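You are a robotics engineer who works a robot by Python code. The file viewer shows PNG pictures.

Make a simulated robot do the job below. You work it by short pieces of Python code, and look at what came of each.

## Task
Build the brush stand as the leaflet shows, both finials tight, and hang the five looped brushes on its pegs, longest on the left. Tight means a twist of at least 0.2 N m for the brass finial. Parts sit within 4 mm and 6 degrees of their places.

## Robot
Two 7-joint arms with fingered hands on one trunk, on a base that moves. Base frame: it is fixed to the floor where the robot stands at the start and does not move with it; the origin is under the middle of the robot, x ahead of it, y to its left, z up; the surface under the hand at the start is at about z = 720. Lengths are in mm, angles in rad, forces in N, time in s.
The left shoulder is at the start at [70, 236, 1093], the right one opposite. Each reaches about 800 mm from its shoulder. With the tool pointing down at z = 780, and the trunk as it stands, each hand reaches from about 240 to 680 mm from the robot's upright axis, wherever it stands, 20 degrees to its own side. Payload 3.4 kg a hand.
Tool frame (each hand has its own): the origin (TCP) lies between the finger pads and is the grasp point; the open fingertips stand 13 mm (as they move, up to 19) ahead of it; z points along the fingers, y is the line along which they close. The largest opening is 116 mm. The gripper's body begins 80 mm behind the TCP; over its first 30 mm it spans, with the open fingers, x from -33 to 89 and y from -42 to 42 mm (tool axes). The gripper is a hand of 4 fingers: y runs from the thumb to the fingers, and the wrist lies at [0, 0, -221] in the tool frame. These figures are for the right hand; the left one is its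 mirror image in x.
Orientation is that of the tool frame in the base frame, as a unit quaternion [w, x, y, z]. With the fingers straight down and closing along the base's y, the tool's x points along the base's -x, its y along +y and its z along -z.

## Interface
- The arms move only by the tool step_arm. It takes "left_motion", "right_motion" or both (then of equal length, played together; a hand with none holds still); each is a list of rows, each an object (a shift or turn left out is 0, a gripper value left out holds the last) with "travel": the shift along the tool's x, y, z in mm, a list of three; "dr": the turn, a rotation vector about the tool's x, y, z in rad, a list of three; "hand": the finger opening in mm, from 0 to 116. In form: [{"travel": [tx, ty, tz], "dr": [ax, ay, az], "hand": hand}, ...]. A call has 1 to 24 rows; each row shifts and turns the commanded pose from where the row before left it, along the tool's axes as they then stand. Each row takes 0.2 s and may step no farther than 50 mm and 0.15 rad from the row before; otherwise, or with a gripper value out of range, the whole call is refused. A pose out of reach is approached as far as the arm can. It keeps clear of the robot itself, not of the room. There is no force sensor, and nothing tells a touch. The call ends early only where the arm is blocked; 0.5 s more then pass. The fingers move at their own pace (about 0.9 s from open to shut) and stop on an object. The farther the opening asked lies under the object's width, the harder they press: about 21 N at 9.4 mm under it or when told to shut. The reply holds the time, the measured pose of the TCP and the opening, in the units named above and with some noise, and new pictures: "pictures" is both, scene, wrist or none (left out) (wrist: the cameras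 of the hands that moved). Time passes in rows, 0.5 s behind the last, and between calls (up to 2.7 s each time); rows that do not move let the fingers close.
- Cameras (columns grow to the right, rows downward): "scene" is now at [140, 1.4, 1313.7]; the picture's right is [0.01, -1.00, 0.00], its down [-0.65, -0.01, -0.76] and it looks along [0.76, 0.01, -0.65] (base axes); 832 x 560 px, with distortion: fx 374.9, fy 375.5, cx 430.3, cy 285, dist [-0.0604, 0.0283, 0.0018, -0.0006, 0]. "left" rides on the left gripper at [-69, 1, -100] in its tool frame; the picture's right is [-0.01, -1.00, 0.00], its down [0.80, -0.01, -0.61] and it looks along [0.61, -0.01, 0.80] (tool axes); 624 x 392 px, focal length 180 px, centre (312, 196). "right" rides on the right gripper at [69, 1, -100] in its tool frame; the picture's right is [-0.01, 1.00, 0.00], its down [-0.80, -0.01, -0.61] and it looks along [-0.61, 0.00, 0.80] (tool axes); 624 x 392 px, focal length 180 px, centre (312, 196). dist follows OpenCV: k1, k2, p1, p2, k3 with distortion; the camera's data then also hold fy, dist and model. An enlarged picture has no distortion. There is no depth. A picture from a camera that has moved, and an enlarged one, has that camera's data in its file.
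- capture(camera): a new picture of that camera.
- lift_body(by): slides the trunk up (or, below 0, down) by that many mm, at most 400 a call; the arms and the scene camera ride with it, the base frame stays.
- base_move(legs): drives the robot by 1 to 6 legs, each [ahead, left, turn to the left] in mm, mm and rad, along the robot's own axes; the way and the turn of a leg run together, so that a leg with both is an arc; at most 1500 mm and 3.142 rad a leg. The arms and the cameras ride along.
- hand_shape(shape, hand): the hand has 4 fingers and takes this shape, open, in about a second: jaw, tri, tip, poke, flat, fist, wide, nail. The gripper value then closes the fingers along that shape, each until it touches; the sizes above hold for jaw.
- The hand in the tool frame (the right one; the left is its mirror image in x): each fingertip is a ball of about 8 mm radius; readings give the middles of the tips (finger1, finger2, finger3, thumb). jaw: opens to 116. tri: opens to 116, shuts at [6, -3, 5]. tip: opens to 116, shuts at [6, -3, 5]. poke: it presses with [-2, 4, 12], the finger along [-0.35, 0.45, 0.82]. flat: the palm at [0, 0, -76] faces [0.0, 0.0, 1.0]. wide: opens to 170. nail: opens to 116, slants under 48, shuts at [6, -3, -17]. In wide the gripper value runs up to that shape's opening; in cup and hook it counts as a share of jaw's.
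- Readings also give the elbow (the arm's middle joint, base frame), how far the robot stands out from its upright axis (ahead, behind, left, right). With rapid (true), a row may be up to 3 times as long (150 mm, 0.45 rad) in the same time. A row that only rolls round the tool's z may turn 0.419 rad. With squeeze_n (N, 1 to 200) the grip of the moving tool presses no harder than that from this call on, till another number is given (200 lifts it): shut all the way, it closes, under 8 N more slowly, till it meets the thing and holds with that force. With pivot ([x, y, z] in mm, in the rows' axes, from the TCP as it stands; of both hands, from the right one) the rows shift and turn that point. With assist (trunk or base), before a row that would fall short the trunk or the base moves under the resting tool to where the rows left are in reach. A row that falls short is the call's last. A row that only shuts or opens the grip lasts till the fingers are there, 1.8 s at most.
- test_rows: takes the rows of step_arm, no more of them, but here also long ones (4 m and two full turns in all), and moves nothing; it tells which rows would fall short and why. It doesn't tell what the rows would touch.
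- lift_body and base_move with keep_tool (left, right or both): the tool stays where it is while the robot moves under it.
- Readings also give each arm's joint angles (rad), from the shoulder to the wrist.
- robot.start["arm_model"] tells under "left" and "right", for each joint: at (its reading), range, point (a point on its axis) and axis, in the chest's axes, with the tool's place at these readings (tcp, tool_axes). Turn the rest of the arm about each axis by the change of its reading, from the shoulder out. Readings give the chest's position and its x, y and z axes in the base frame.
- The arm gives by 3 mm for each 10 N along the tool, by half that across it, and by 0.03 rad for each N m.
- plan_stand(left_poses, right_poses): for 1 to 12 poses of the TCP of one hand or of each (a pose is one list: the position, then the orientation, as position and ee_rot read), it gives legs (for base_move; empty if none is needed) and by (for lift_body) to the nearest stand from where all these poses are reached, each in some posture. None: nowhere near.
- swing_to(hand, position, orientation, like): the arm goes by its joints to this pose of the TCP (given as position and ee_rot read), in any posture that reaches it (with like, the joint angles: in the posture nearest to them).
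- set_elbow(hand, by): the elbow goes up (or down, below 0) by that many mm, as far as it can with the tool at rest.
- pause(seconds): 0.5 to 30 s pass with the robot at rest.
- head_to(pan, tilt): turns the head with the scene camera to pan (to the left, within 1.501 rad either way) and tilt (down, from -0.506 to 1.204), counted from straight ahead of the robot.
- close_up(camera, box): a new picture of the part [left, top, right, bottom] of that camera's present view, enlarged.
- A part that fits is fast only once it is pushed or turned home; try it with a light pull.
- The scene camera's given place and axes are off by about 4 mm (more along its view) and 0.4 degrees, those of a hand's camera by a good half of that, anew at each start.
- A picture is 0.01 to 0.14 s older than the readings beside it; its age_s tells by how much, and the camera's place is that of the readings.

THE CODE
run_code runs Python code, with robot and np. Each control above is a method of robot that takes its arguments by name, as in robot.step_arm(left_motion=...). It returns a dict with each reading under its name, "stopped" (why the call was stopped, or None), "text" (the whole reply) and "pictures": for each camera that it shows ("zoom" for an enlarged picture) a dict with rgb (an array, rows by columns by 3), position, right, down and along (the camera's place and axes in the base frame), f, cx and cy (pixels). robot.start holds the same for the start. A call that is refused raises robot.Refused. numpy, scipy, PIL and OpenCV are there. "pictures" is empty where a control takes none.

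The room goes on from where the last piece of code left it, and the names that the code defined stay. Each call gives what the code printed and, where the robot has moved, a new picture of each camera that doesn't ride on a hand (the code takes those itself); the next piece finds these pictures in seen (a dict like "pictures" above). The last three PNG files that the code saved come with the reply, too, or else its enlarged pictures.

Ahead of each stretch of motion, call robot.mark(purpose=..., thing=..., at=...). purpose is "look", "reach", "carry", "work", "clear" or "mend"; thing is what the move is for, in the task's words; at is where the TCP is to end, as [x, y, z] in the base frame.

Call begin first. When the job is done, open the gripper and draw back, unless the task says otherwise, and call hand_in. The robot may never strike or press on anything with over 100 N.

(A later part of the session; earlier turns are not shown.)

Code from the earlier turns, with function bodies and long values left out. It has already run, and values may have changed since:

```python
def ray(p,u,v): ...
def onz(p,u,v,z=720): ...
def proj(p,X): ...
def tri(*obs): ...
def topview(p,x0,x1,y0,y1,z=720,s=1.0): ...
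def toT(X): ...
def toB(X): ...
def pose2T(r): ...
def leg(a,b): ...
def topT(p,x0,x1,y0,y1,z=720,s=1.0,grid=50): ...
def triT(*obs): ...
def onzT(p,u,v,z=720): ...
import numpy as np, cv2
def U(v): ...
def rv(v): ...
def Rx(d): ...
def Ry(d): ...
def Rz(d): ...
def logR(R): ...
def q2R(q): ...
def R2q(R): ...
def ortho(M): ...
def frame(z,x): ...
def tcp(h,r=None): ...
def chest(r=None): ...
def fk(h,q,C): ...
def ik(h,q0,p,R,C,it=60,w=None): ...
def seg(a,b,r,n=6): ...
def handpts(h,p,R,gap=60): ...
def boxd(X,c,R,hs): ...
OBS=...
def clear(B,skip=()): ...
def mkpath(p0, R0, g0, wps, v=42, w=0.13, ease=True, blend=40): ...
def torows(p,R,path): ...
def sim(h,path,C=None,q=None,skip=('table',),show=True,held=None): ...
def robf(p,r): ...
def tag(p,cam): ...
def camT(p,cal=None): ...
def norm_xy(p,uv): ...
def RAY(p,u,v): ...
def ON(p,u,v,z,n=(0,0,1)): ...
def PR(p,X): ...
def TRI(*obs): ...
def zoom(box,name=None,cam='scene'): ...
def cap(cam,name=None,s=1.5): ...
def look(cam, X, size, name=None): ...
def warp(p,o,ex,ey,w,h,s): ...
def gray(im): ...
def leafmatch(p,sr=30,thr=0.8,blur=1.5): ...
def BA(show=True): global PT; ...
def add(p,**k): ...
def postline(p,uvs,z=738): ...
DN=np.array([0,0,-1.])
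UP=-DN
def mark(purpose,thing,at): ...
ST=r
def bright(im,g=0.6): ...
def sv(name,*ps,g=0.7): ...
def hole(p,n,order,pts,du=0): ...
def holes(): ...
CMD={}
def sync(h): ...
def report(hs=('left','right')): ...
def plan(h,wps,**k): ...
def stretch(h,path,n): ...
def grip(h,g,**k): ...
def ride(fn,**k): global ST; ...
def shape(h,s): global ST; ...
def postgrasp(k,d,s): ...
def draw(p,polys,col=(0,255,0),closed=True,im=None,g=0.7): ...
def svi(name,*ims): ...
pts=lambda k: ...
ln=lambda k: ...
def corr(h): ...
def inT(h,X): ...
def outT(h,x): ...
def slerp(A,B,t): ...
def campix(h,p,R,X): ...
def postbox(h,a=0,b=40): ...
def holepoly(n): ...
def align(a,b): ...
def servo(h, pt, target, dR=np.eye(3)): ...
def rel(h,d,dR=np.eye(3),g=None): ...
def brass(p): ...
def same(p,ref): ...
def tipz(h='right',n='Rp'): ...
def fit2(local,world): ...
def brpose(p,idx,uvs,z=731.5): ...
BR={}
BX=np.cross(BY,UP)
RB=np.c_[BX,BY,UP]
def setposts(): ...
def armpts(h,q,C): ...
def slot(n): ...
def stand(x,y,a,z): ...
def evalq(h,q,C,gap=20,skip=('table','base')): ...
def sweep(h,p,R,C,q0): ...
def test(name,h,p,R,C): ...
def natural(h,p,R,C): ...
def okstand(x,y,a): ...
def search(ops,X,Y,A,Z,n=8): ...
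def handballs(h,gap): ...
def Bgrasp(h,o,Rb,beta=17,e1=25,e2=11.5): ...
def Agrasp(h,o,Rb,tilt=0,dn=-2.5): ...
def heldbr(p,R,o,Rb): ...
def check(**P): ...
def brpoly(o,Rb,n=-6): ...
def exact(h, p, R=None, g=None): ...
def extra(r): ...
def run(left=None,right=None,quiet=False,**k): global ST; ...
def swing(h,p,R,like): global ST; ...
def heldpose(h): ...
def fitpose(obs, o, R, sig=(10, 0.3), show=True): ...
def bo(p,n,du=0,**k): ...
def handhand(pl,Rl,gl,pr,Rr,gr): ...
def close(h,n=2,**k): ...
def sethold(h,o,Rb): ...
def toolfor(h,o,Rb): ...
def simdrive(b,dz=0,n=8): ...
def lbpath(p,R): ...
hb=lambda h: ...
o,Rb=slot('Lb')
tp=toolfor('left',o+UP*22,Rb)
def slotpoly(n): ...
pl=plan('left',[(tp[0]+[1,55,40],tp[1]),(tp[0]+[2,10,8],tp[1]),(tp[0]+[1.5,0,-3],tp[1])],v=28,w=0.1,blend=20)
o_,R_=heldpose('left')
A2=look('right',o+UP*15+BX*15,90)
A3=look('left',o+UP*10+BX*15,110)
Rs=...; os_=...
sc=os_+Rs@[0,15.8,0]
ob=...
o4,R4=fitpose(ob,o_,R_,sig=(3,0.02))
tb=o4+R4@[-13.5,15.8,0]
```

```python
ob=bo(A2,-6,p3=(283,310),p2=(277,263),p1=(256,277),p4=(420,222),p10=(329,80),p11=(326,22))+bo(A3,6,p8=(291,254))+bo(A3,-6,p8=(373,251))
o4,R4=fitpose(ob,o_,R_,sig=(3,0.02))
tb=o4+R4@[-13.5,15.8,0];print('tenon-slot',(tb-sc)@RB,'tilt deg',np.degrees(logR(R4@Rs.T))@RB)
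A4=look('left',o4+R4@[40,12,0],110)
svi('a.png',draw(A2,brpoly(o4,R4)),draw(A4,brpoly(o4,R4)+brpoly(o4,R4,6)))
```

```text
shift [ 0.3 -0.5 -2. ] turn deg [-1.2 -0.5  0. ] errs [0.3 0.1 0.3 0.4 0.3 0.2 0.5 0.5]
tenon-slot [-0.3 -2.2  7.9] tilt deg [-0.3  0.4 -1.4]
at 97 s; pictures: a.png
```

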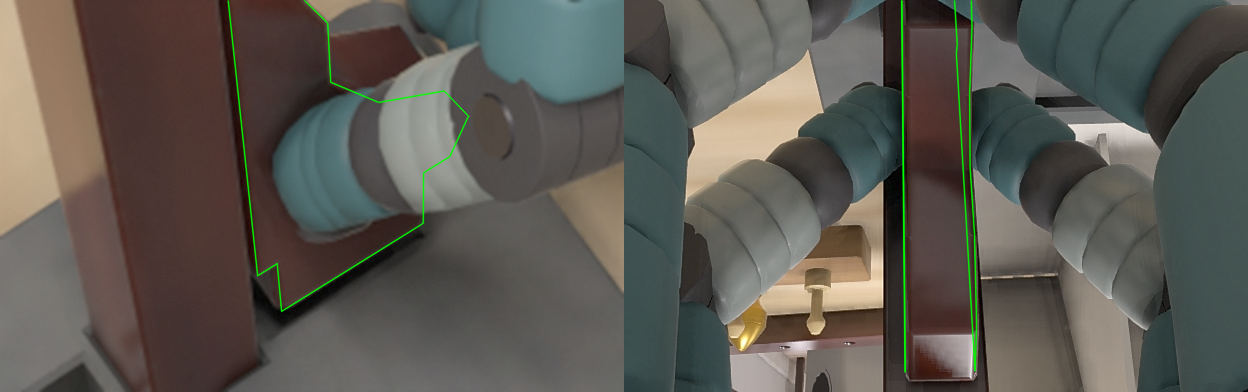

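```python
sethold('left',o4,R4)
t=servo('left',tb,sc+UP*4,Rs@R4.T)
mark('work','bracket',t[0]-UP*18)
run(left=[(*t,0)]+[(t[0]-UP*d,t[1],0) for d in(1,4,7,10)])
o_,R_=heldpose('left');print((o_-os_)@RB)
A2=look('right',o+UP*15+BX*15,90);A3=look('left',o+UP*10+BX*15,110)
svi('a.png',draw(A2,brpoly(o_,R_)),draw(A3,brpoly(o_,R_)+brpoly(o_,R_,6)))
```

```text
held [19.8 -1.8 31.3] [[0.35, -0.94, -0.0], [-0.02, -0.01, 1.0], [-0.94, -0.35, -0.02]]
left at [466.5 835.8 777.6] off cmd [ 0.6 -0.1  0. ] mrad [ 1.3  1.1 -7. ] gap 0.0 q [0.88, 0.74, -1.08, 1.15, 1.4, -1.6, 2.35] elbow [ 326.2 1044.  1061. ]
[ 0.4 -0.3  7.2]
at 99 s; pictures: scene, a.png
```

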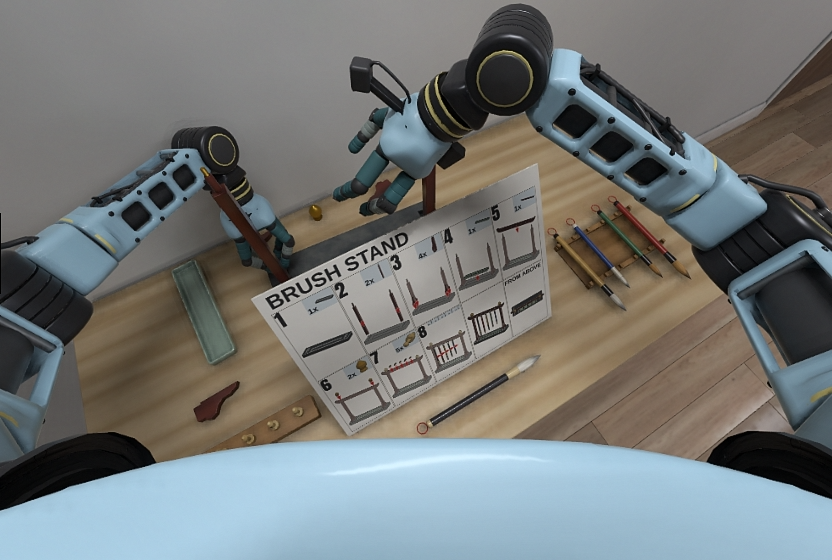

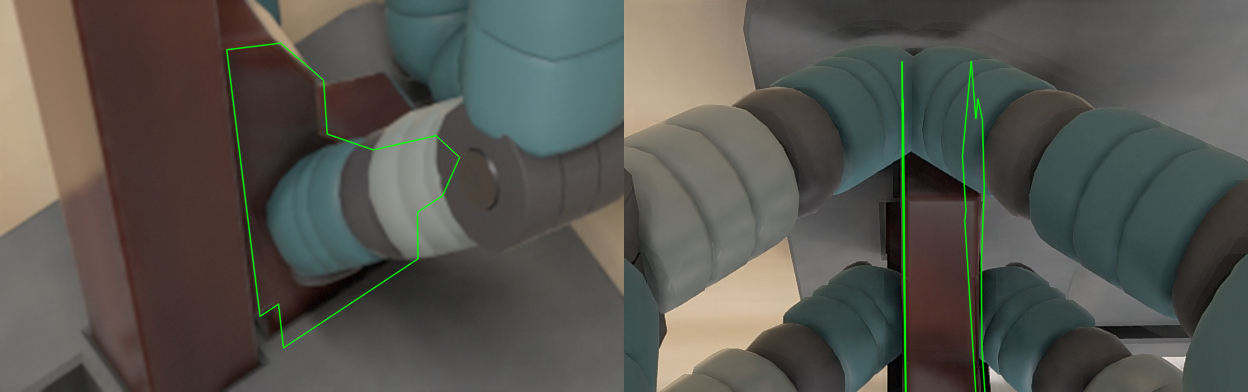

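```python
run(left=[rel('left',[0,0,-d]) for d in(3,6,9,11,13)]);print((heldpose('left')[0]-os_)@RB,ST['left_fingertips'])
A2=look('right',o+UP*15+BX*15,90)
run(left=[rel('left',[0,0,d]) for d in(4,7,9)]);print((heldpose('left')[0]-os_)@RB,ST['left_fingertips'])
A3=look('right',o+UP*15+BX*15,90)
svi('a.png',draw(same(A2,A2),brpoly(os_,Rs)),draw(same(A3,A2),brpoly(os_,Rs)))
```

```text
left at [467.2 836.3 770.5] off cmd [1.3 0.4 5.9] mrad [-1.9  6.4 -7.6] gap 0.0 q [0.88, 0.72, -1.08, 1.1, 1.39, -1.59, 2.32] elbow [ 324.  1036.8 1058. ]
[0.9 0.2 0.2] [[-18.7, 6.5, 3.5], [19.1, 7.5, 3.6], [19.0, -13.5, 4.1], [-18.0, -3.2, 4.0]]
left at [466.9 836.4 773.7] off cmd [1.  0.5 0.1] mrad [ 1.3  1.1 -7. ] gap 0.0 q [0.88, 0.74, -1.08, 1.14, 1.39, -1.59, 2.34] elbow [ 325.5 1041.4 1056.3]
[0.8 0.4 3.3] [[-18.7, 6.5, 3.5], [19.1, 7.5, 3.6], [19.0, -13.5, 4.1], [-18.0, -3.2, 4.0]]
at 101 s; pictures: scene, a.png
```

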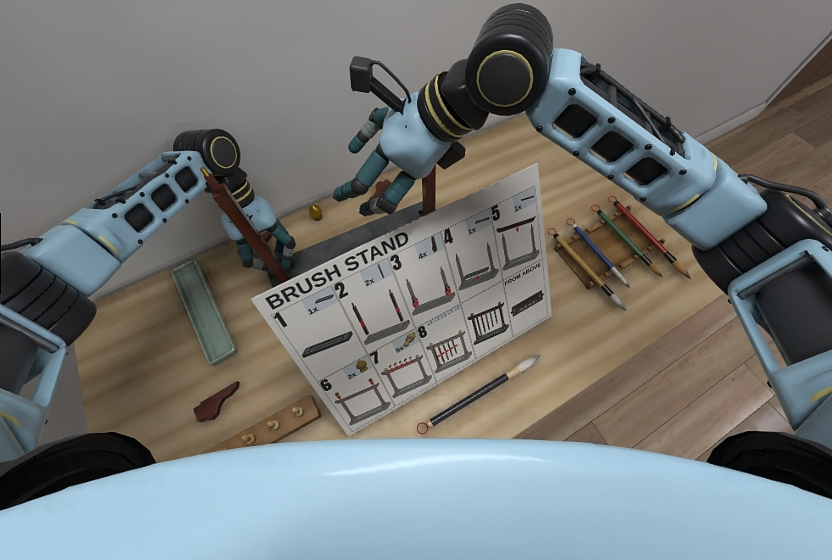

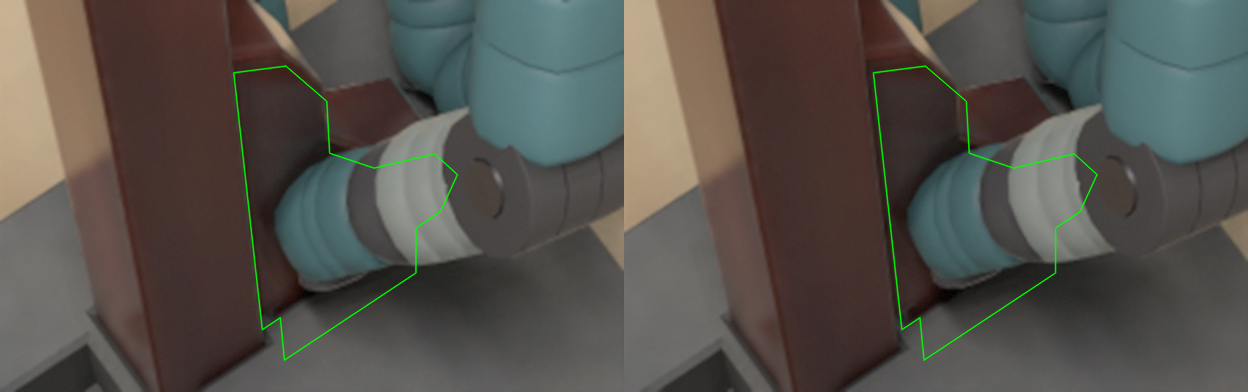

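```python
OBS['wall']=([704,600,1000],np.eye(3),[100,2000,1000])
def setbr(n):
    o,Rb=slot(n);OBS['br'+n]=(o+Rb@[33.5,7,0],Rb,[33.5,7,6]);OBS['bu'+n]=(o+Rb@[11,18,0],Rb,[11,18,6])
run(left=[rel('left',[0,0,-d]) for d in(3,6,7)],quiet=True)
mark('clear','bracket',CMD['left'][0]+UP*60)
grip('left',32,quiet=True);setbr('Lb')
o2_,R2_=BR[2];piv=o2_+R2_@[37,11,0];dR=Rz(10);BR2n=(piv+dR@(o2_-piv),dR@R2_)
gA,RA=Agrasp('left',*BR2n);print('tenon',o2_+R2_@[-8,15.8,0],BR2n[0]+BR2n[1]@[-8,15.8,0])
ball=o2_+R2_@[-8.5,3.3-10,-0]+UP*2.5
sy=np.sign(RA[0,1]);g_start=ball-RA@[-19,sy*(32+8),5];print(gA,g_start,RA[:,1])
for p_,g_ in((g_start,64),(gA,30),(gA,22)): print({k:round(v) for k,v in clear(handpts('left',p_,RA,g_)).items() if v<40})
R0=CMD['left'][1]
pl=plan('left',[rel('left',[-2,0,60],g=34),(CMD['left'][0]+[12,55,72],slerp(R0,RA,0.35),44),(g_start+UP*85+[-12,5,0],slerp(R0,RA,0.9),60),(g_start+UP*45,RA,64)],v=30,blend=24)
sim('left',pl);sim('left',pl[4:],q=sim('left',pl[:4],show=False));check(left=pl+[(g_start,RA,64),(gA,RA,30)])
```

```text
tenon [548.9 896.7 725.5] [541.5 893.9 725.5]
[535.2 911.8 733. ] [527.  905.5 733. ] [0.9 0.3 0. ]
{'wall': 6, 'table': 0, 'base': 4, 'brLb': 30, 'buLb': 19}
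{'wall': 8, 'table': 0, 'base': 19, 'buLb': 36}
{'wall': 10, 'table': 0, 'base': 21, 'buLb': 38}
left 13 rows; ik err 0.2 q [0.84, 0.99, -1.12, 1.37, 1.23, -1.32, 1.19] elbow [ 314.1 1106.7 1084.3] {'hand-wall': (6, 12), 'hand-base': (12, 0), 'hand-postL': (2, 2), 'hand-tipL': (57, 2), 'hand-brLb': (7, 2), 'hand-buLb': (11, 0), 'arm-wall': (9, 0), 'arm-postL': (25, 0), 'arm-tipL': (31, 0)}
left 9 rows; ik err 0.2 q [0.84, 0.99, -1.12, 1.37, 1.23, -1.32, 1.19] elbow [ 314.1 1106.7 1084.3] {'hand-wall': (6, 8), 'hand-base': (20, 8), 'hand-postL': (3, 0), 'hand-tipL': (59, 0), 'hand-brLb': (22, 0), 'hand-buLb': (33, 8), 'arm-wall': (18, 0), 'arm-postL': (51, 6), 'arm-tipL': (49, 3)}
['every row is in reach']
at 103 s; pictures: scene
```

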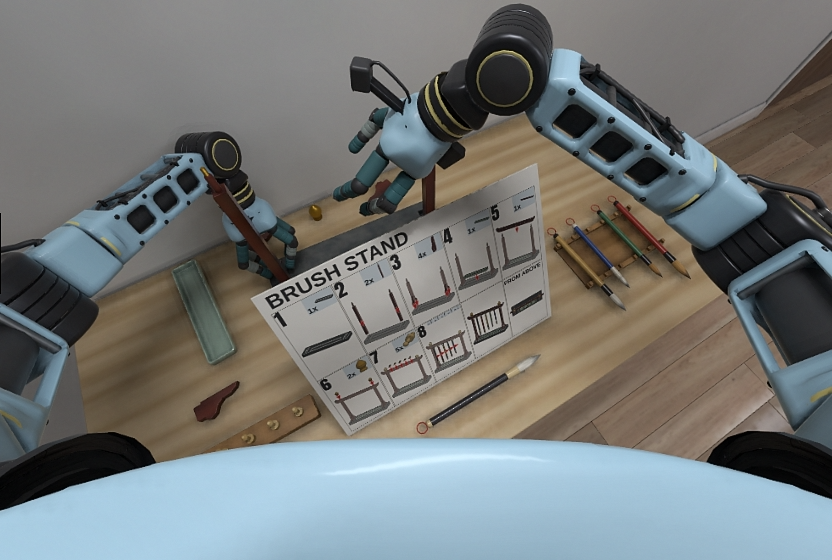

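```python
g_start=ball-RA@[-19,sy*(30+8),5]
print({k:round(v) for k,v in clear(handpts('left',g_start,RA,60)).items() if v<40})
R1=Ry(-2)@R0
pl=plan('left',[(CMD['left'][0]+[4,0,58],R1,32),(CMD['left'][0]+[10,50,70],slerp(R1,RA,0.15),36),(g_start+UP*90+[-22,5,0],slerp(R0,RA,0.7),52),(g_start+UP*42,RA,60)],v=28,blend=20)
sim('left',pl)
mark('reach','bracket',g_start+UP*42)
run(left=pl)
A1=look('left',o2_+R2_@[15,15,0],130);svi('a.png',draw(A1,brpoly(*BR[2])),bright(cap('left')['rgb']))
A2=look('right',slot('Lb')[0]+UP*25+BX*10,130);svi('b.png',draw(A2,brpoly(*slot('Lb'))))
```

```text
{'wall': 5, 'table': 0, 'base': 6, 'brLb': 33, 'buLb': 21}
left 14 rows; ik err 0.1 q [0.84, 0.98, -1.12, 1.35, 1.23, -1.31, 1.18] elbow [ 314.5 1104.9 1083.1] {'hand-wall': (5, 4), 'hand-base': (10, 0), 'hand-postL': (8, 2), 'hand-tipL': (59, 2), 'hand-brLb': (4, 2), 'hand-buLb': (11, 0), 'arm-wall': (9, 0), 'arm-postL': (25, 0), 'arm-tipL': (31, 0)}
left at [529.6 906.9 775.7] off cmd [0.8 0.8 0.7] mrad [ 2.2  3.9 -5.4] gap 59.2 q [0.86, 1.01, -1.16, 1.38, 1.25, -1.31, 1.19] elbow [ 317.8 1109.1 1088. ]
at 107 s; pictures: scene, a.png, b.png
```

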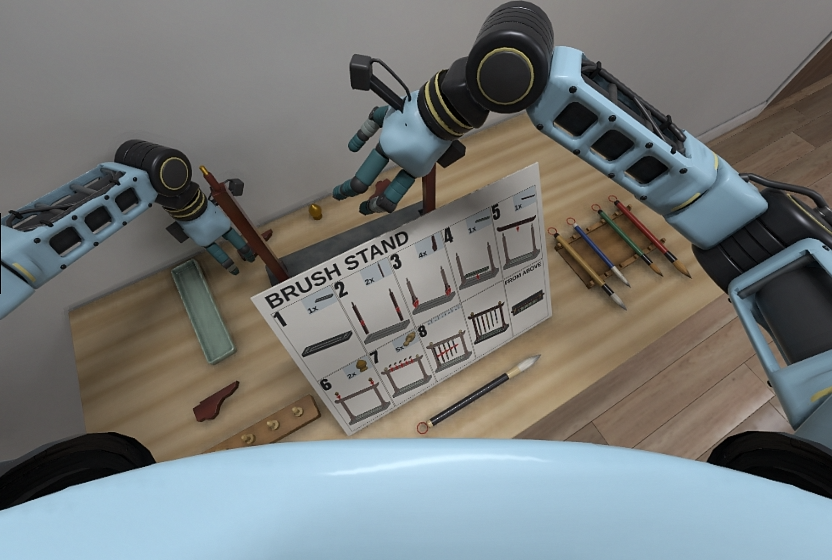

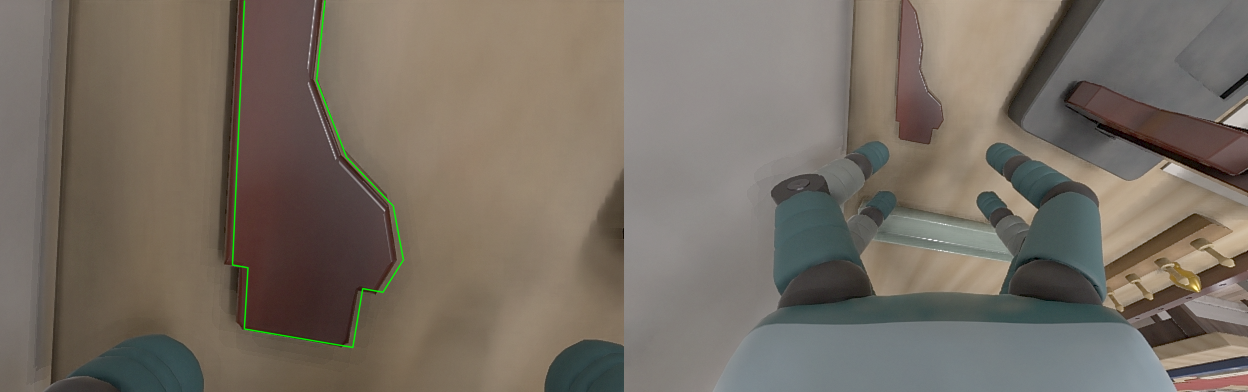

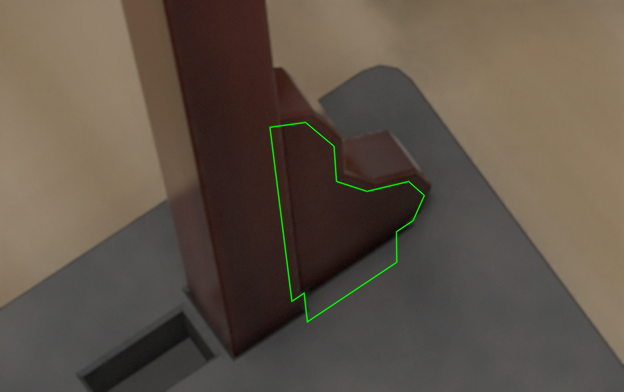

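```python
BR[2]=brpose(A1,[1,3,4,7,8,9,10],[(226,263),(238,324),(347,343),(396,259),(387,209),(339,158),(309,82)])
o2_,R2_=BR[2];piv=o2_+R2_@[37,11,0];dR=Rz(10);BR2n=(piv+dR@(o2_-piv),dR@R2_)
gA,RA2=Agrasp('left',*BR2n);ball=o2_+R2_@[-8.5,3.3-9.5,0]+UP*2.5;g_start=ball-RA@[-19,sy*(29.6+8),5];print(g_start,gA,np.degrees(logR(RA2@RA.T)))
t0=exact('left',g_start,RA,60);t1=exact('left',gA,RA,30)
mark('reach','bracket',gA)
run(left=plan('left',[t0],v=20))
run(left=[(t0[0]+(t1[0]-t0[0])*f,RA,60-30*g) for f,g in((0,0.2),(0.2,0.4),(0.4,0.6),(0.65,0.8),(0.9,1),(1,1))]);print(ST['left_fingertips'])
A1=look('left',o2_+R2_@[10,15,0],110);svi('a.png',draw(A1,brpoly(*BR2n)),bright(cap('left')['rgb']))
```

```text
bracket [567.1 891.5] [ 15.5 -98.8   0. ] [-98.8 -15.5   0. ] err 0.9
[530.2 906.3 733. ] [536.7 912.2 733. ] [ 0.   0.  -0.4]
left at [529.3 906.6 733.7] off cmd [-0.2  1.1  1.4] mrad [ 2.1  1.9 -2.8] gap 59.5 q [0.81, 0.93, -1.17, 1.25, 1.22, -1.23, 1.15] elbow [ 312.  1092.  1069.5]
left at [536.5 911.7 733.1] off cmd [0.5 0.3 0.8] mrad [ 0.2  4.  -5.4] gap 27.0 q [0.82, 0.93, -1.16, 1.22, 1.23, -1.23, 1.12] elbow [ 312.8 1092.1 1069.8]
[[-18.9, 19.1, 3.9], [19.2, 18.0, 3.7], [18.6, -17.9, 4.2], [-18.6, -23.8, 3.8]]
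at 110 s; pictures: scene, a.png
```

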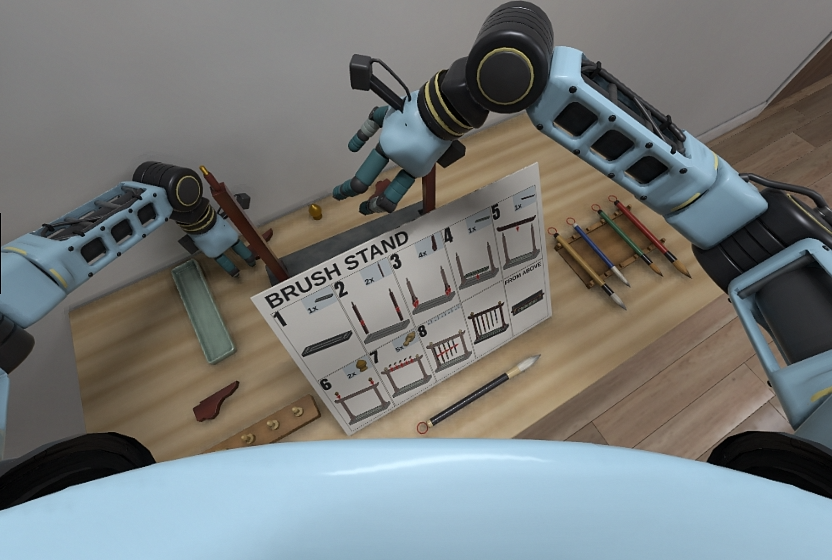

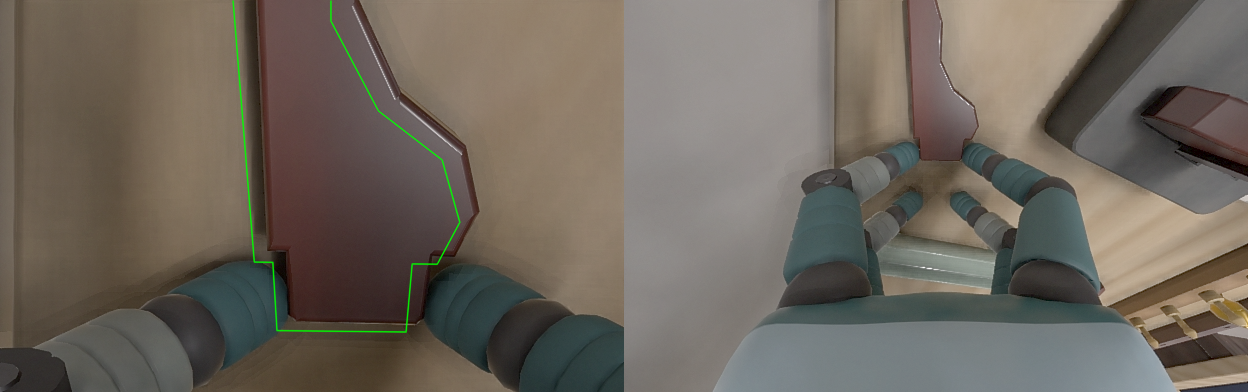

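```python
BR[2]=brpose(A1,[1,2,3,4,5,7,8,9],[(268,249),(288,249),(291,321),(425,323),(431,255),(478,211),(464,147),(400,93)])
gA,RA2=Agrasp('left',*BR[2]);print(gA-tcp('left')[0],np.degrees(logR(RA2@RA.T)))
t=exact('left',gA,RA2,34)
run(left=[(*CMD['left'],34),t,t],quiet=True)
close('left');print(ST['left_fingertips'])
sethold('left',*BR[2])
mark('carry','bracket',CMD['left'][0]+UP*60)
run(left=plan('left',[rel('left',[-8,6,50])],v=25))
o_,R_=heldpose('left');A1=look('left',o_+R_@[15,15,0],130);svi('a.png',draw(A1,brpoly(o_,R_)),bright(cap('left')['rgb']))
```

```text
bracket [558.2 888.7] [ 31.6 -94.9   0. ] [-94.9 -31.6   0. ] err 0.6
[-1.8 -2.4 -0.1] [ 0.   0.  -0.9]
left at [534.7 909.2 733.4] off cmd [0.6 0.1 1.2] mrad [ 0.1  2.  -2.2] gap 14.8 q [0.82, 0.93, -1.16, 1.23, 1.23, -1.23, 1.11] elbow [ 311.6 1092.1 1067.2]
[[-19.5, 19.7, 4.5], [18.6, 3.3, 2.9], [18.6, -6.8, 4.0], [-18.4, -16.3, 3.3]]
held [-26.8  15.9   7.9] [[-1.0, -0.0, -0.0], [0.0, -1.0, 0.0], [-0.0, 0.0, 1.0]]
left at [526.5 916.5 782.8] off cmd [0.3 1.4 0.6] mrad [ 2.3  3.9 -4. ] gap 14.8 q [0.84, 1.04, -1.12, 1.42, 1.25, -1.32, 1.17] elbow [ 310.9 1121.5 1089.5]
at 114 s; pictures: scene, a.png
```

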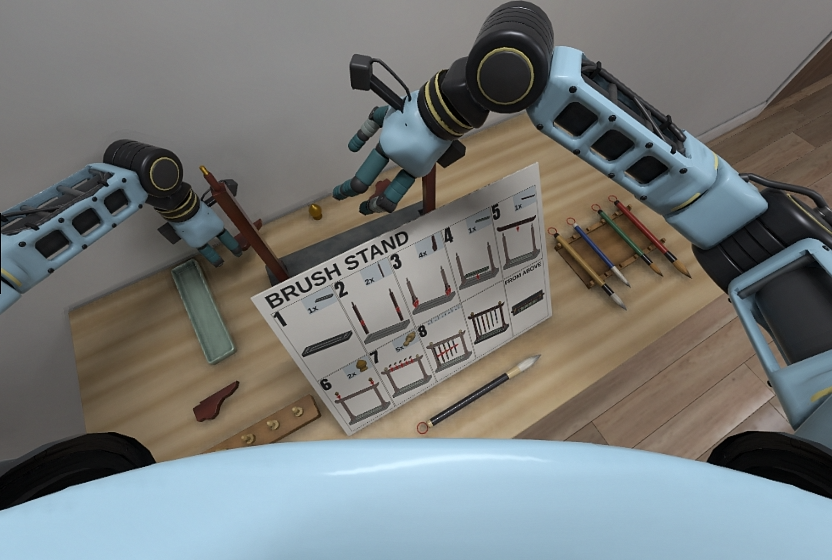

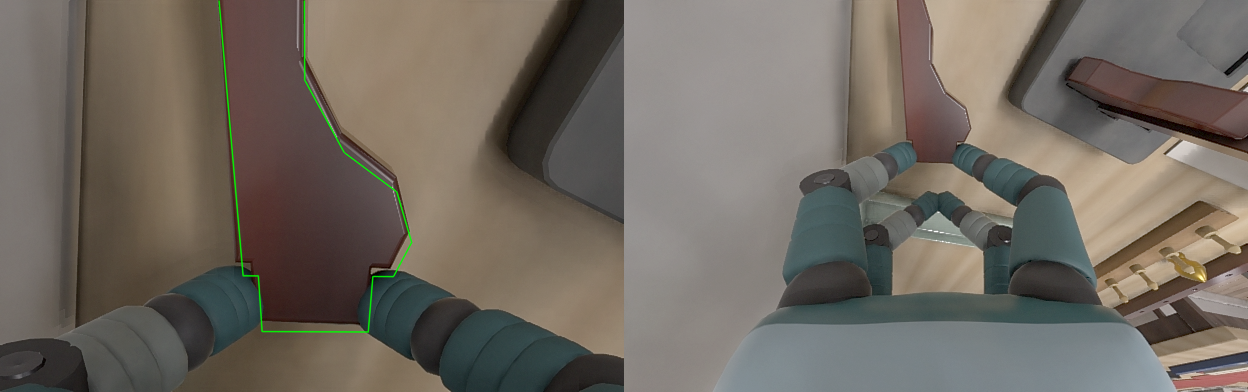

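```python
sethold('left',o_+R_@[1.8,0,0],R_)
def robR(): return Rz(np.degrees(pose2T(ST)[2]))
def robP(x,y,z): a=pose2T(ST);return np.r_[a[:2],0]+robR()@[x,y,z]
e1=U([0,-1,1]);e2=np.array([-1,0,0.]);Rh=robR()@Rz(-12)@np.c_[e1,e2,np.cross(e1,e2)];oh=robP(365,10,1110)
hA=toolfor('left',oh,Rh);hB=Bgrasp('right',oh,Rh,18)
R0=CMD['left'][1]
pl=plan('left',[(np.array([490,990,880.]),slerp(R0,hA[1],0.25)),(np.array([390,990,1050.]),slerp(R0,hA[1],0.7)),(np.array([300,860,1125.]),hA[1]),hA],v=42)
R0=CMD['right'][1];print(np.degrees(np.linalg.norm(logR(hB[1]@R0.T))))
pr=plan('right',[(np.array([270,630,1130.]),slerp(R0,hB[1],0.35),50),(hB[0]-hB[1][:,2]*70,hB[1],38)],w=0.14)
ql=sim('left',pl,held=hb('left'));qr=sim('right',pr);sim('right',mkpath(*pr[-1],[hB]),q=qr)
n=max(len(pl),len(pr));print([round(handhand(*a,*b_)) for a,b_ in zip(stretch('left',pl,n),stretch('right',pr,n))])
check(left=pl,right=pr+[(*hB,38)])
```

```text
held [-28.6  15.9   7.8] [[-1.0, -0.0, -0.0], [0.0, -1.0, 0.0], [-0.0, 0.0, 1.0]]
88.70235265756816
left 18 rows; ik err 0.0 q [1.16, 0.89, -0.9, 2.15, 1.97, -1.33, 1.0] elbow [ 346.3 1070.1 1127.9] {'hand-wall': (32, 0), 'arm-wall': (29, 0), 'held-wall': (42, 0), 'held-base': (54, 0), 'held-postL': (53, 5)}
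right 13 rows; ik err 23.8 q [1.14, 0.34, -0.42, 2.51, 1.4, -2.01, 0.45] elbow [  30.2  385.1 1101.8] {'hand-leaf': (34, 0)}
right 4 rows; ik err 23.3 q [0.91, 0.28, -0.61, 2.51, 1.02, -1.92, 0.29] elbow [  20.5  414.7 1041.7] {}
[266, 279, 299, 312, 316, 319, 324, 324, 308, 273, 237, 201, 164, 134, 110, 91, 78, 72]
['every row is in reach']
['right hand would fall short: row 11, 12, 13, 14 (row 11: joint 4 at its end (1 is at the shoulder); short by 19.0 mm and 0.14 rad; the last pose is in reach with the trunk moved by -50.0 mm; with assist the robot looks for a place from which the rows are in reach)']
at 114 s; pictures: scene
```

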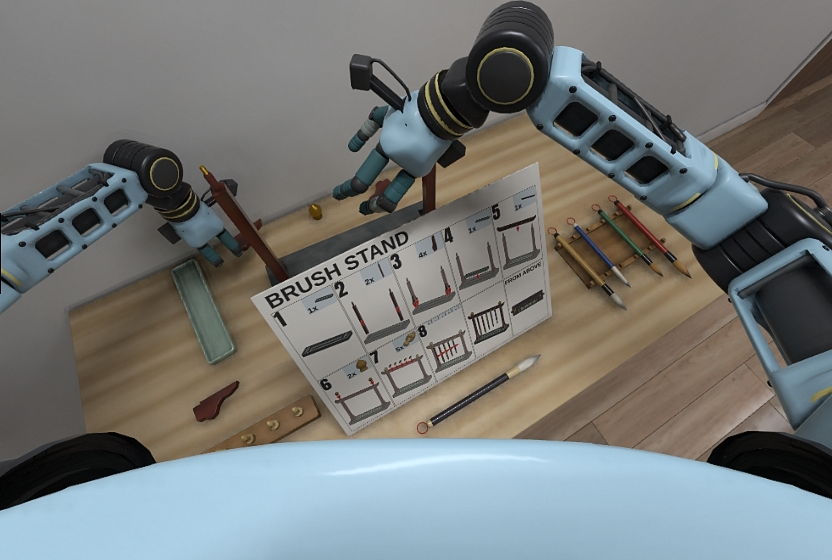

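```python
Rh=robR()@Rz(8)@np.c_[e1,e2,np.cross(e1,e2)]@Rx(-0);oh=robP(420,20,1115)
hA=toolfor('left',oh,Rh);hB=Bgrasp('right',oh,Rh,18)
R0=CMD['left'][1]
pl=plan('left',[(np.array([490,990,880.]),slerp(R0,hA[1],0.25)),(np.array([390,990,1050.]),slerp(R0,hA[1],0.7)),(np.array([315,860,1130.]),hA[1]),hA],v=42)
R0=CMD['right'][1];print(np.degrees(np.linalg.norm(logR(hB[1]@R0.T))),oh)
pr=plan('right',[(np.array([300,620,1130.]),slerp(R0,hB[1],0.35),50),(hB[0]-hB[1][:,2]*70,hB[1],38)],w=0.14)
ql=sim('left',pl,held=hb('left'));qr=sim('right',pr);sim('right',mkpath(*pr[-1],[hB]),q=qr)
n=max(len(pl),len(pr));print([round(handhand(*a,*b_)) for a,b_ in zip(stretch('left',pl,n),stretch('right',pr,n))])
def ok(**P):
    rows={h+'_motion':torows(*CMD[h],p if len(p)<=24 else [p[int(round(i))] for i in np.linspace(1,len(p)-1,24)]) for h,p in P.items()}
    for k,v in rows.items():
        t=robot.test_rows(**{k:v})['text']
        assert t.startswith('every row'),t
ok(left=pl,right=pr+[(*hB,38)])
mark('carry','bracket',hA[0])
run(left=pl,right=pr)
def viewbr(h,cams=('scene','left','right')):
    o,Rb=heldpose(h);c=o+Rb@[25,15,0];P=[look(k,c,150 if k=='scene' else 140) for k in cams];D=[draw(p,brpoly(o,Rb)+brpoly(o,Rb,6)) for p in P]
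    svi('a.png',D[0]);svi('b.png',*D[1:]);return P
A1,A2,A3=viewbr('left')
```

```text
101.04832886713245 [ 284.   626.9 1115. ]
left 18 rows; ik err 0.1 q [1.12, 0.91, -0.84, 2.19, 1.74, -1.26, 1.33] elbow [ 343.4 1076.  1123.7] {'hand-wall': (32, 0), 'arm-wall': (30, 0), 'held-wall': (41, 0), 'held-base': (54, 0), 'held-postL': (56, 5), 'held-tipL': (59, 6)}
right 14 rows; ik err 0.1 q [1.16, 0.85, -0.59, 2.28, 1.74, -1.41, -0.23] elbow [ -81.8  316.9 1133.5] {'hand-leaf': (35, 0)}
right 4 rows; ik err 0.2 q [1.12, 0.73, -0.77, 2.26, 1.52, -1.32, -0.19] elbow [ -51.3  331.5 1112.8] {}
[265, 278, 297, 309, 314, 318, 325, 327, 313, 279, 245, 210, 174, 144, 117, 96, 80, 72]
left at [ 278.   655.5 1102.1] off cmd [-0.8 -1.2  1.8] mrad [ 1.1  1.  -6.4] gap 14.6 q [1.19, 0.95, -0.91, 2.2, 1.78, -1.21, 1.32] elbow [ 343.7 1083.4 1141.6]
right at [ 212.4  587.9 1178.1] off cmd [ 0.8  0.6 -0.5] mrad [ 0.4  1.6 -1.2] gap 37.8 q [1.16, 0.86, -0.59, 2.29, 1.74, -1.4, -0.22] elbow [ -82.8  313.8 1139.8]
at 119 s; pictures: scene, a.png, b.png
```

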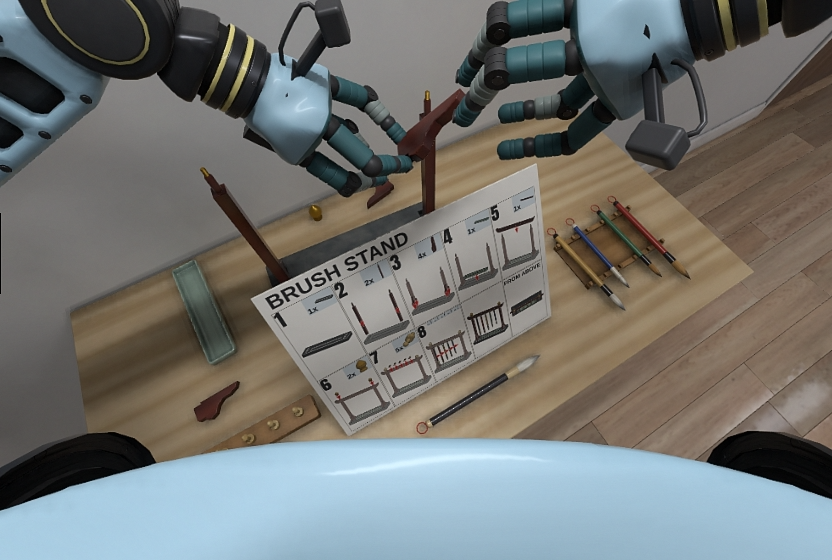

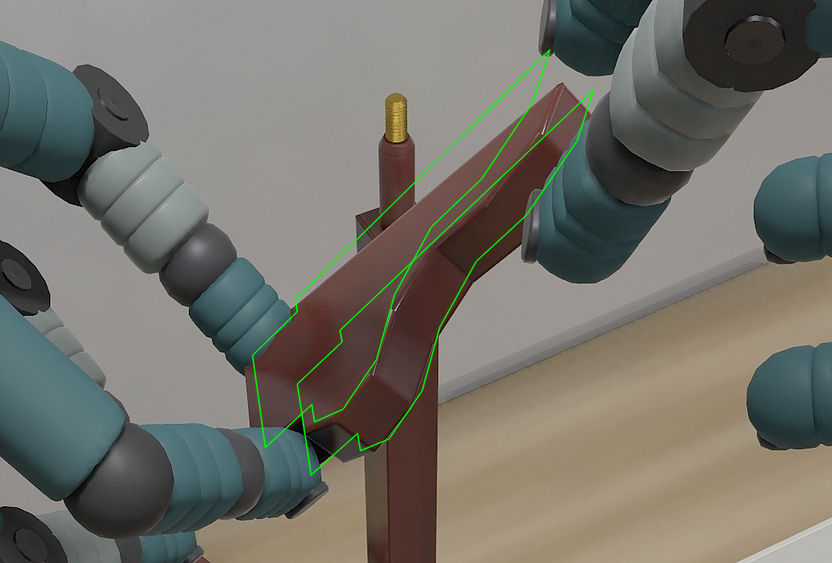

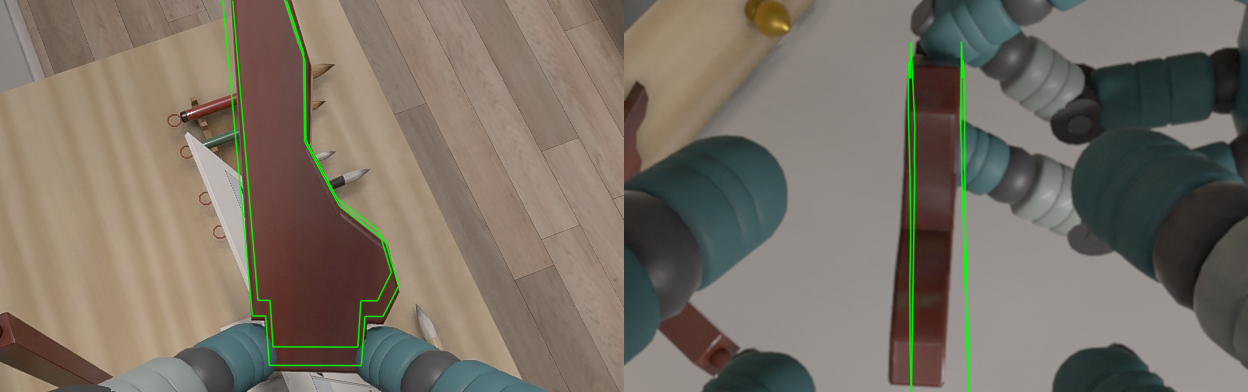

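```python
ob=bo(A1,-6,p0=(562,84),p3=(246,369),p10=(440,249),p9=(396,305),p8=(374,376),p7=(337,425))+bo(A1,6,p10=(471,283),p8=(414,401),p7=(383,445),p6=(343,461))
ob+=bo(A2,-6,p1=(251,321),p3=(271,371),p4=(364,372),p6=(383,323),p7=(399,292),p8=(383,245),p10=(308,144),p11=(310,62))
ob3=bo(A3,6,624,p0=(890,383),p12=(892,342),p10=(902,230),p8=(907,112),p7=(909,66))+bo(A3,-6,624,p0=(943,387),p12=(944,343),p10=(951,231),p8=(957,114),p7=(959,68))
o2,Rb2=fitpose(ob+ob3,*heldpose('left'))
def takeover(hb_,ha,o2,Rb2,beta,e1=25.5,e2=11.5):
    hB2=Bgrasp(hb_,o2,Rb2,beta,e1,e2);t=exact(hb_,hB2[0],hB2[1],34)
    P={hb_:(*hB2,34),ha:(*tcp(ha),22)};print('hands apart',round(handhand(*P['left'],*P['right']),1))
    pl=plan(hb_,[(t[0]-t[1][:,2]*35,t[1],36),t],v=22,blend=20);sim(hb_,pl);ok(**{hb_:pl})
    mark('reach','bracket',t[0]);run(**{hb_:pl},quiet=True);close(hb_);print(ST[hb_+'_fingertips']);sethold(hb_,o2,Rb2)
takeover('right','left',o2,Rb2,18)
A1,A2,A3=viewbr('right')
```

```text
shift [-1.6  0.3 -0. ] turn deg [-0.4 -4.3  0.2] errs [1.8 2.4 1.8 0.1 1.5 1.9 1.5 0.7 0.5 1.7 0.7 0.4 0.6 0.4 0.3 0.6 1.  1.  0.6 0.9 1.  1.2 0.9 0.3 0.4 0.7 1.  1. ]
hands apart 7.5
right 5 rows; ik err 0.1 q [1.05, 0.77, -0.73, 2.29, 1.52, -1.25, -0.2] elbow [ -68.6  329.5 1104.2] {}
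right at [ 246.1  621.6 1131.1] off cmd [-0.7  0.4 -0.8] mrad [1.7 1.2 4.5] gap 2.3 q [1.04, 0.78, -0.73, 2.31, 1.52, -1.25, -0.19] elbow [ -69.7  328.5 1100.5]
[[18.9, 4.6, 4.1], [-19.0, 11.3, 4.8], [-19.4, -10.7, 3.5], [18.5, -5.8, 2.9]]
held [-23.3   0.7  33.1] [[-0.3, 0.95, 0.0], [0.0, 0.0, -1.0], [-0.95, -0.3, -0.0]]
at 123 s; pictures: scene, a.png, b.png
```

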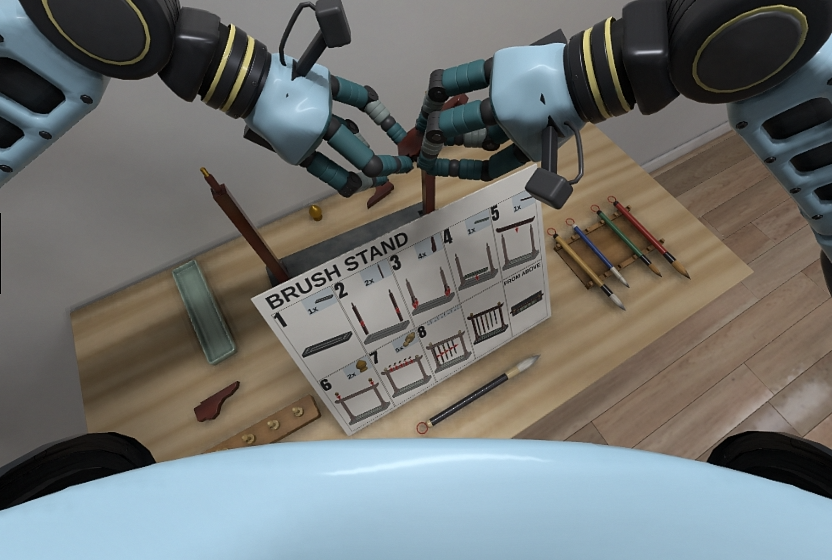

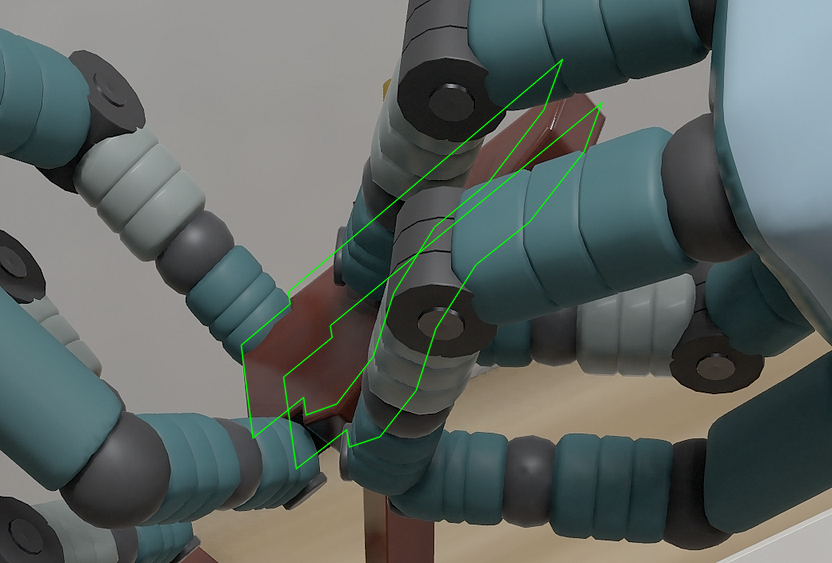

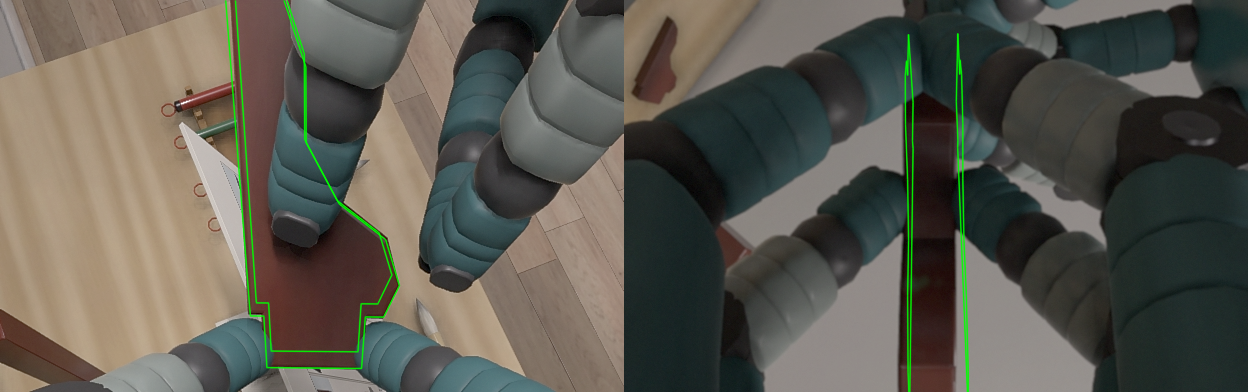

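```python
def letgo(ha,Rb2,g=60):
    mark('clear','bracket',CMD[ha][0]-CMD[ha][1][:,2]*55)
    grip(ha,44,quiet=True);run(**{ha:plan(ha,[rel(ha,-CMD[ha][1][:,2]*55-Rb2[:,0]*12,g=g)],v=25)})
letgo('left',Rb2);print(ST['right_fingertips'])
A1,A2,A3=viewbr('right')
def Ngrasp(h,o,Rb,tilt=25):
    s=1 if h=='right' else -1;b=np.radians(tilt)
    R=frame(np.cos(b)*Rb[:,2]+np.sin(b)*Rb[:,0],s*Rb[:,0]);c=o+Rb@[42,6.8,-2.5]
    return c-R@[-19*s,0,5],R
BR3n=(np.array([520.,556,725.5]),frame(DN,[0.03,1,0]))
ops=[('right',*Bgrasp('right',*slot('Rb'),18)),('right',*Ngrasp('right',*BR[3])),('right',*Ngrasp('right',*BR3n)),('right',*Agrasp('right',*BR3n))]
for h,p,R in ops: print(p,{k:round(v) for k,v in clear(handpts(h,p,R,30)).items() if v<40})
search(ops,[-40,-60,-80],[480,540,600,660],[5,15,25,35],[1140,1188],10);
```

```text
left at [ 296.1  701.6 1131.9] off cmd [-0.7  0.4  0.5] mrad [-0.4 -2.4 -4.9] gap 59.2 q [1.18, 1.1, -0.79, 2.2, 1.96, -1.28, 1.22] elbow [ 329.  1120.6 1154.1]
[[18.9, 4.6, 4.1], [-19.0, 11.3, 4.8], [-19.4, -10.7, 3.5], [18.5, -5.8, 2.9]]
[449.5 534.2 772.4] {'wall': 27, 'table': 33, 'base': 3, 'postR': 10}
[536.4 615.  740.6] {'wall': 3, 'table': 0, 'base': 25}
[528.5 612.9 740.6] {'wall': 18, 'table': 0, 'base': 11}
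[535.  528.5 733. ] {'wall': 11, 'table': 0, 'base': 21}
(2, (-40, 660, 5, 1188), [13, 2, 15, 13])
(1, (-60, 660, 15, 1188), [17, 1, 22, 17])
(0, (-60, 600, 15, 1188), [22, 0, 28, 16])
(0, (-80, 660, 15, 1188), [12, 0, 13, 11])
(0, (-80, 660, 25, 1188), [19, 0, 24, 17])
(-1, (-80, 660, 35, 1188), [23, -1])
(-2, (-60, 660, 15, 1140), [20, -2])
(-2, (-80, 540, 25, 1188), [29, -2])
(-2, (-80, 600, 25, 1188), [25, -2])
(-2, (-80, 660, 25, 1140), [21, -2])
at 127 s; pictures: scene, a.png, b.png
```

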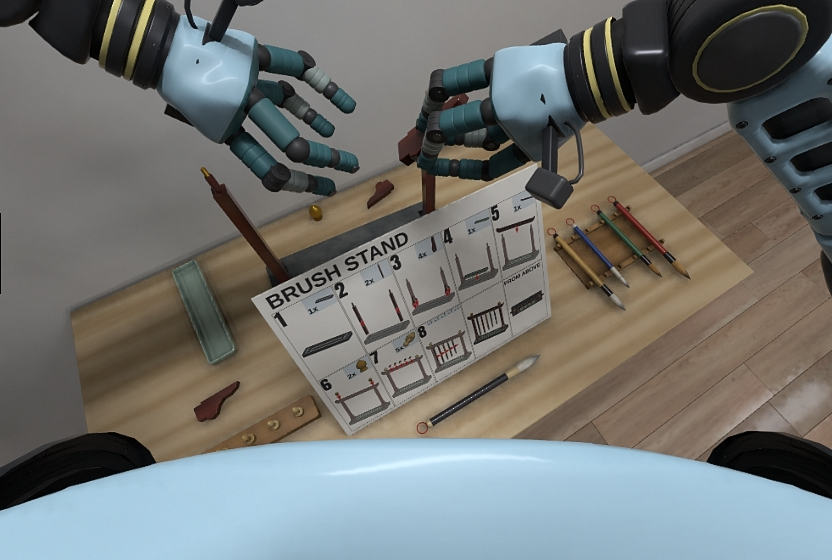

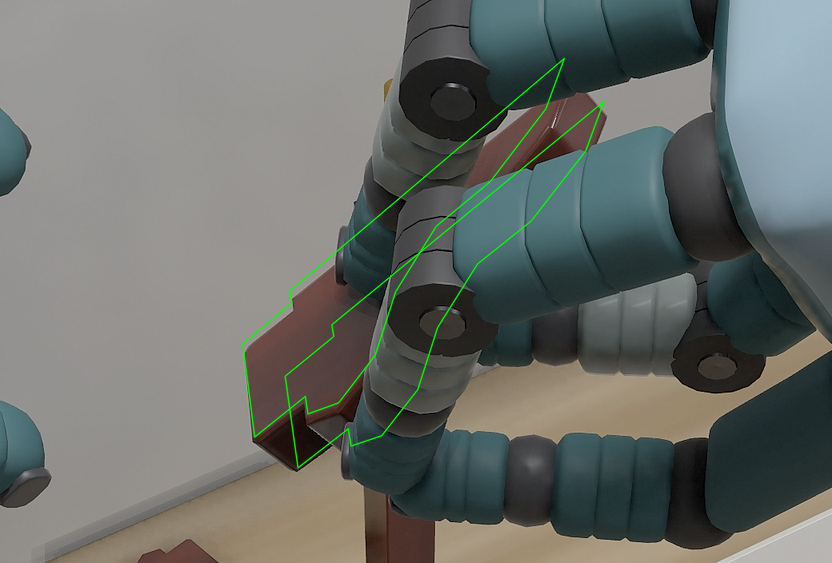

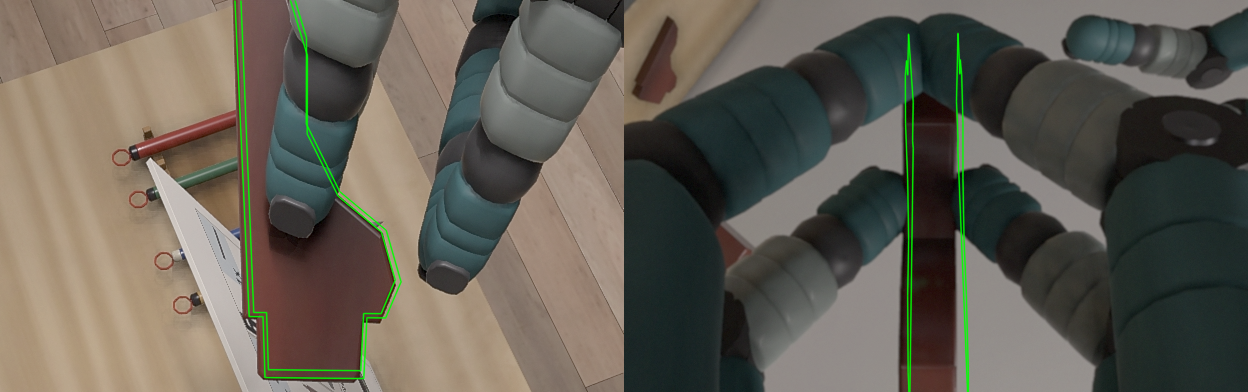

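```python
ob=bo(A2,-6,p1=(243,318),p3=(259,378),p4=(361,380),p5=(363,322),p6=(382,321),p7=(397,285),p8=(381,233))
ob+=bo(A3,6,624,p8=(904,124),p10=(902,238),p12=(899,366))+bo(A3,-6,624,p8=(955,125),p10=(954,239),p12=(954,367))
sethold('right',*fitpose(ob,*heldpose('right'),sig=(3,0.05)))
b=[-60,620,np.radians(15)];C=simdrive(b)
o,Rb=slot('Rb');tp=toolfor('right',o+UP*20,Rb)
mark('carry','bracket',tp[0])
ride(robot.base_move,legs=[leg(pose2T(ST),b)]);report()
R0=CMD['right'][1];print(np.degrees(logR(tp[1]@R0.T)))
```

```text
shift [-0.7 -1.   0.1] turn deg [ 0.4 -2.1  0.3] errs [0.5 0.5 0.5 0.5 0.3 0.2 0.1 0.7 0.1 0.8 0.7 0.5 0.5]
held [-24.1   0.5  34. ] [[-0.3, 0.95, 0.01], [-0.04, -0.01, -1.0], [-0.95, -0.3, 0.04]]
drive {} okstand True
robot [-58.8 619.9   0.3] 0.269 chest z 1189.0
left at [ 294.5  811.8 1132.7] off cmd [-0.7 -0.2  0.5] mrad [ 1.4 -2.  -4.9] gap 59.2 q [1.18, 1.1, -0.79, 2.2, 1.96, -1.28, 1.22] elbow [  22.1 1130.5 1152.2]
right at [ 319.2  718.6 1130.3] off cmd [-0.8 -0.2 -0.7] mrad [0.4 2.  4.5] gap 2.3 q [1.04, 0.78, -0.73, 2.31, 1.52, -1.25, -0.19] elbow [ 302.5  286.9 1106.1]
[ 11.1 -68.7 140.9]
at 137 s; pictures: scene
```

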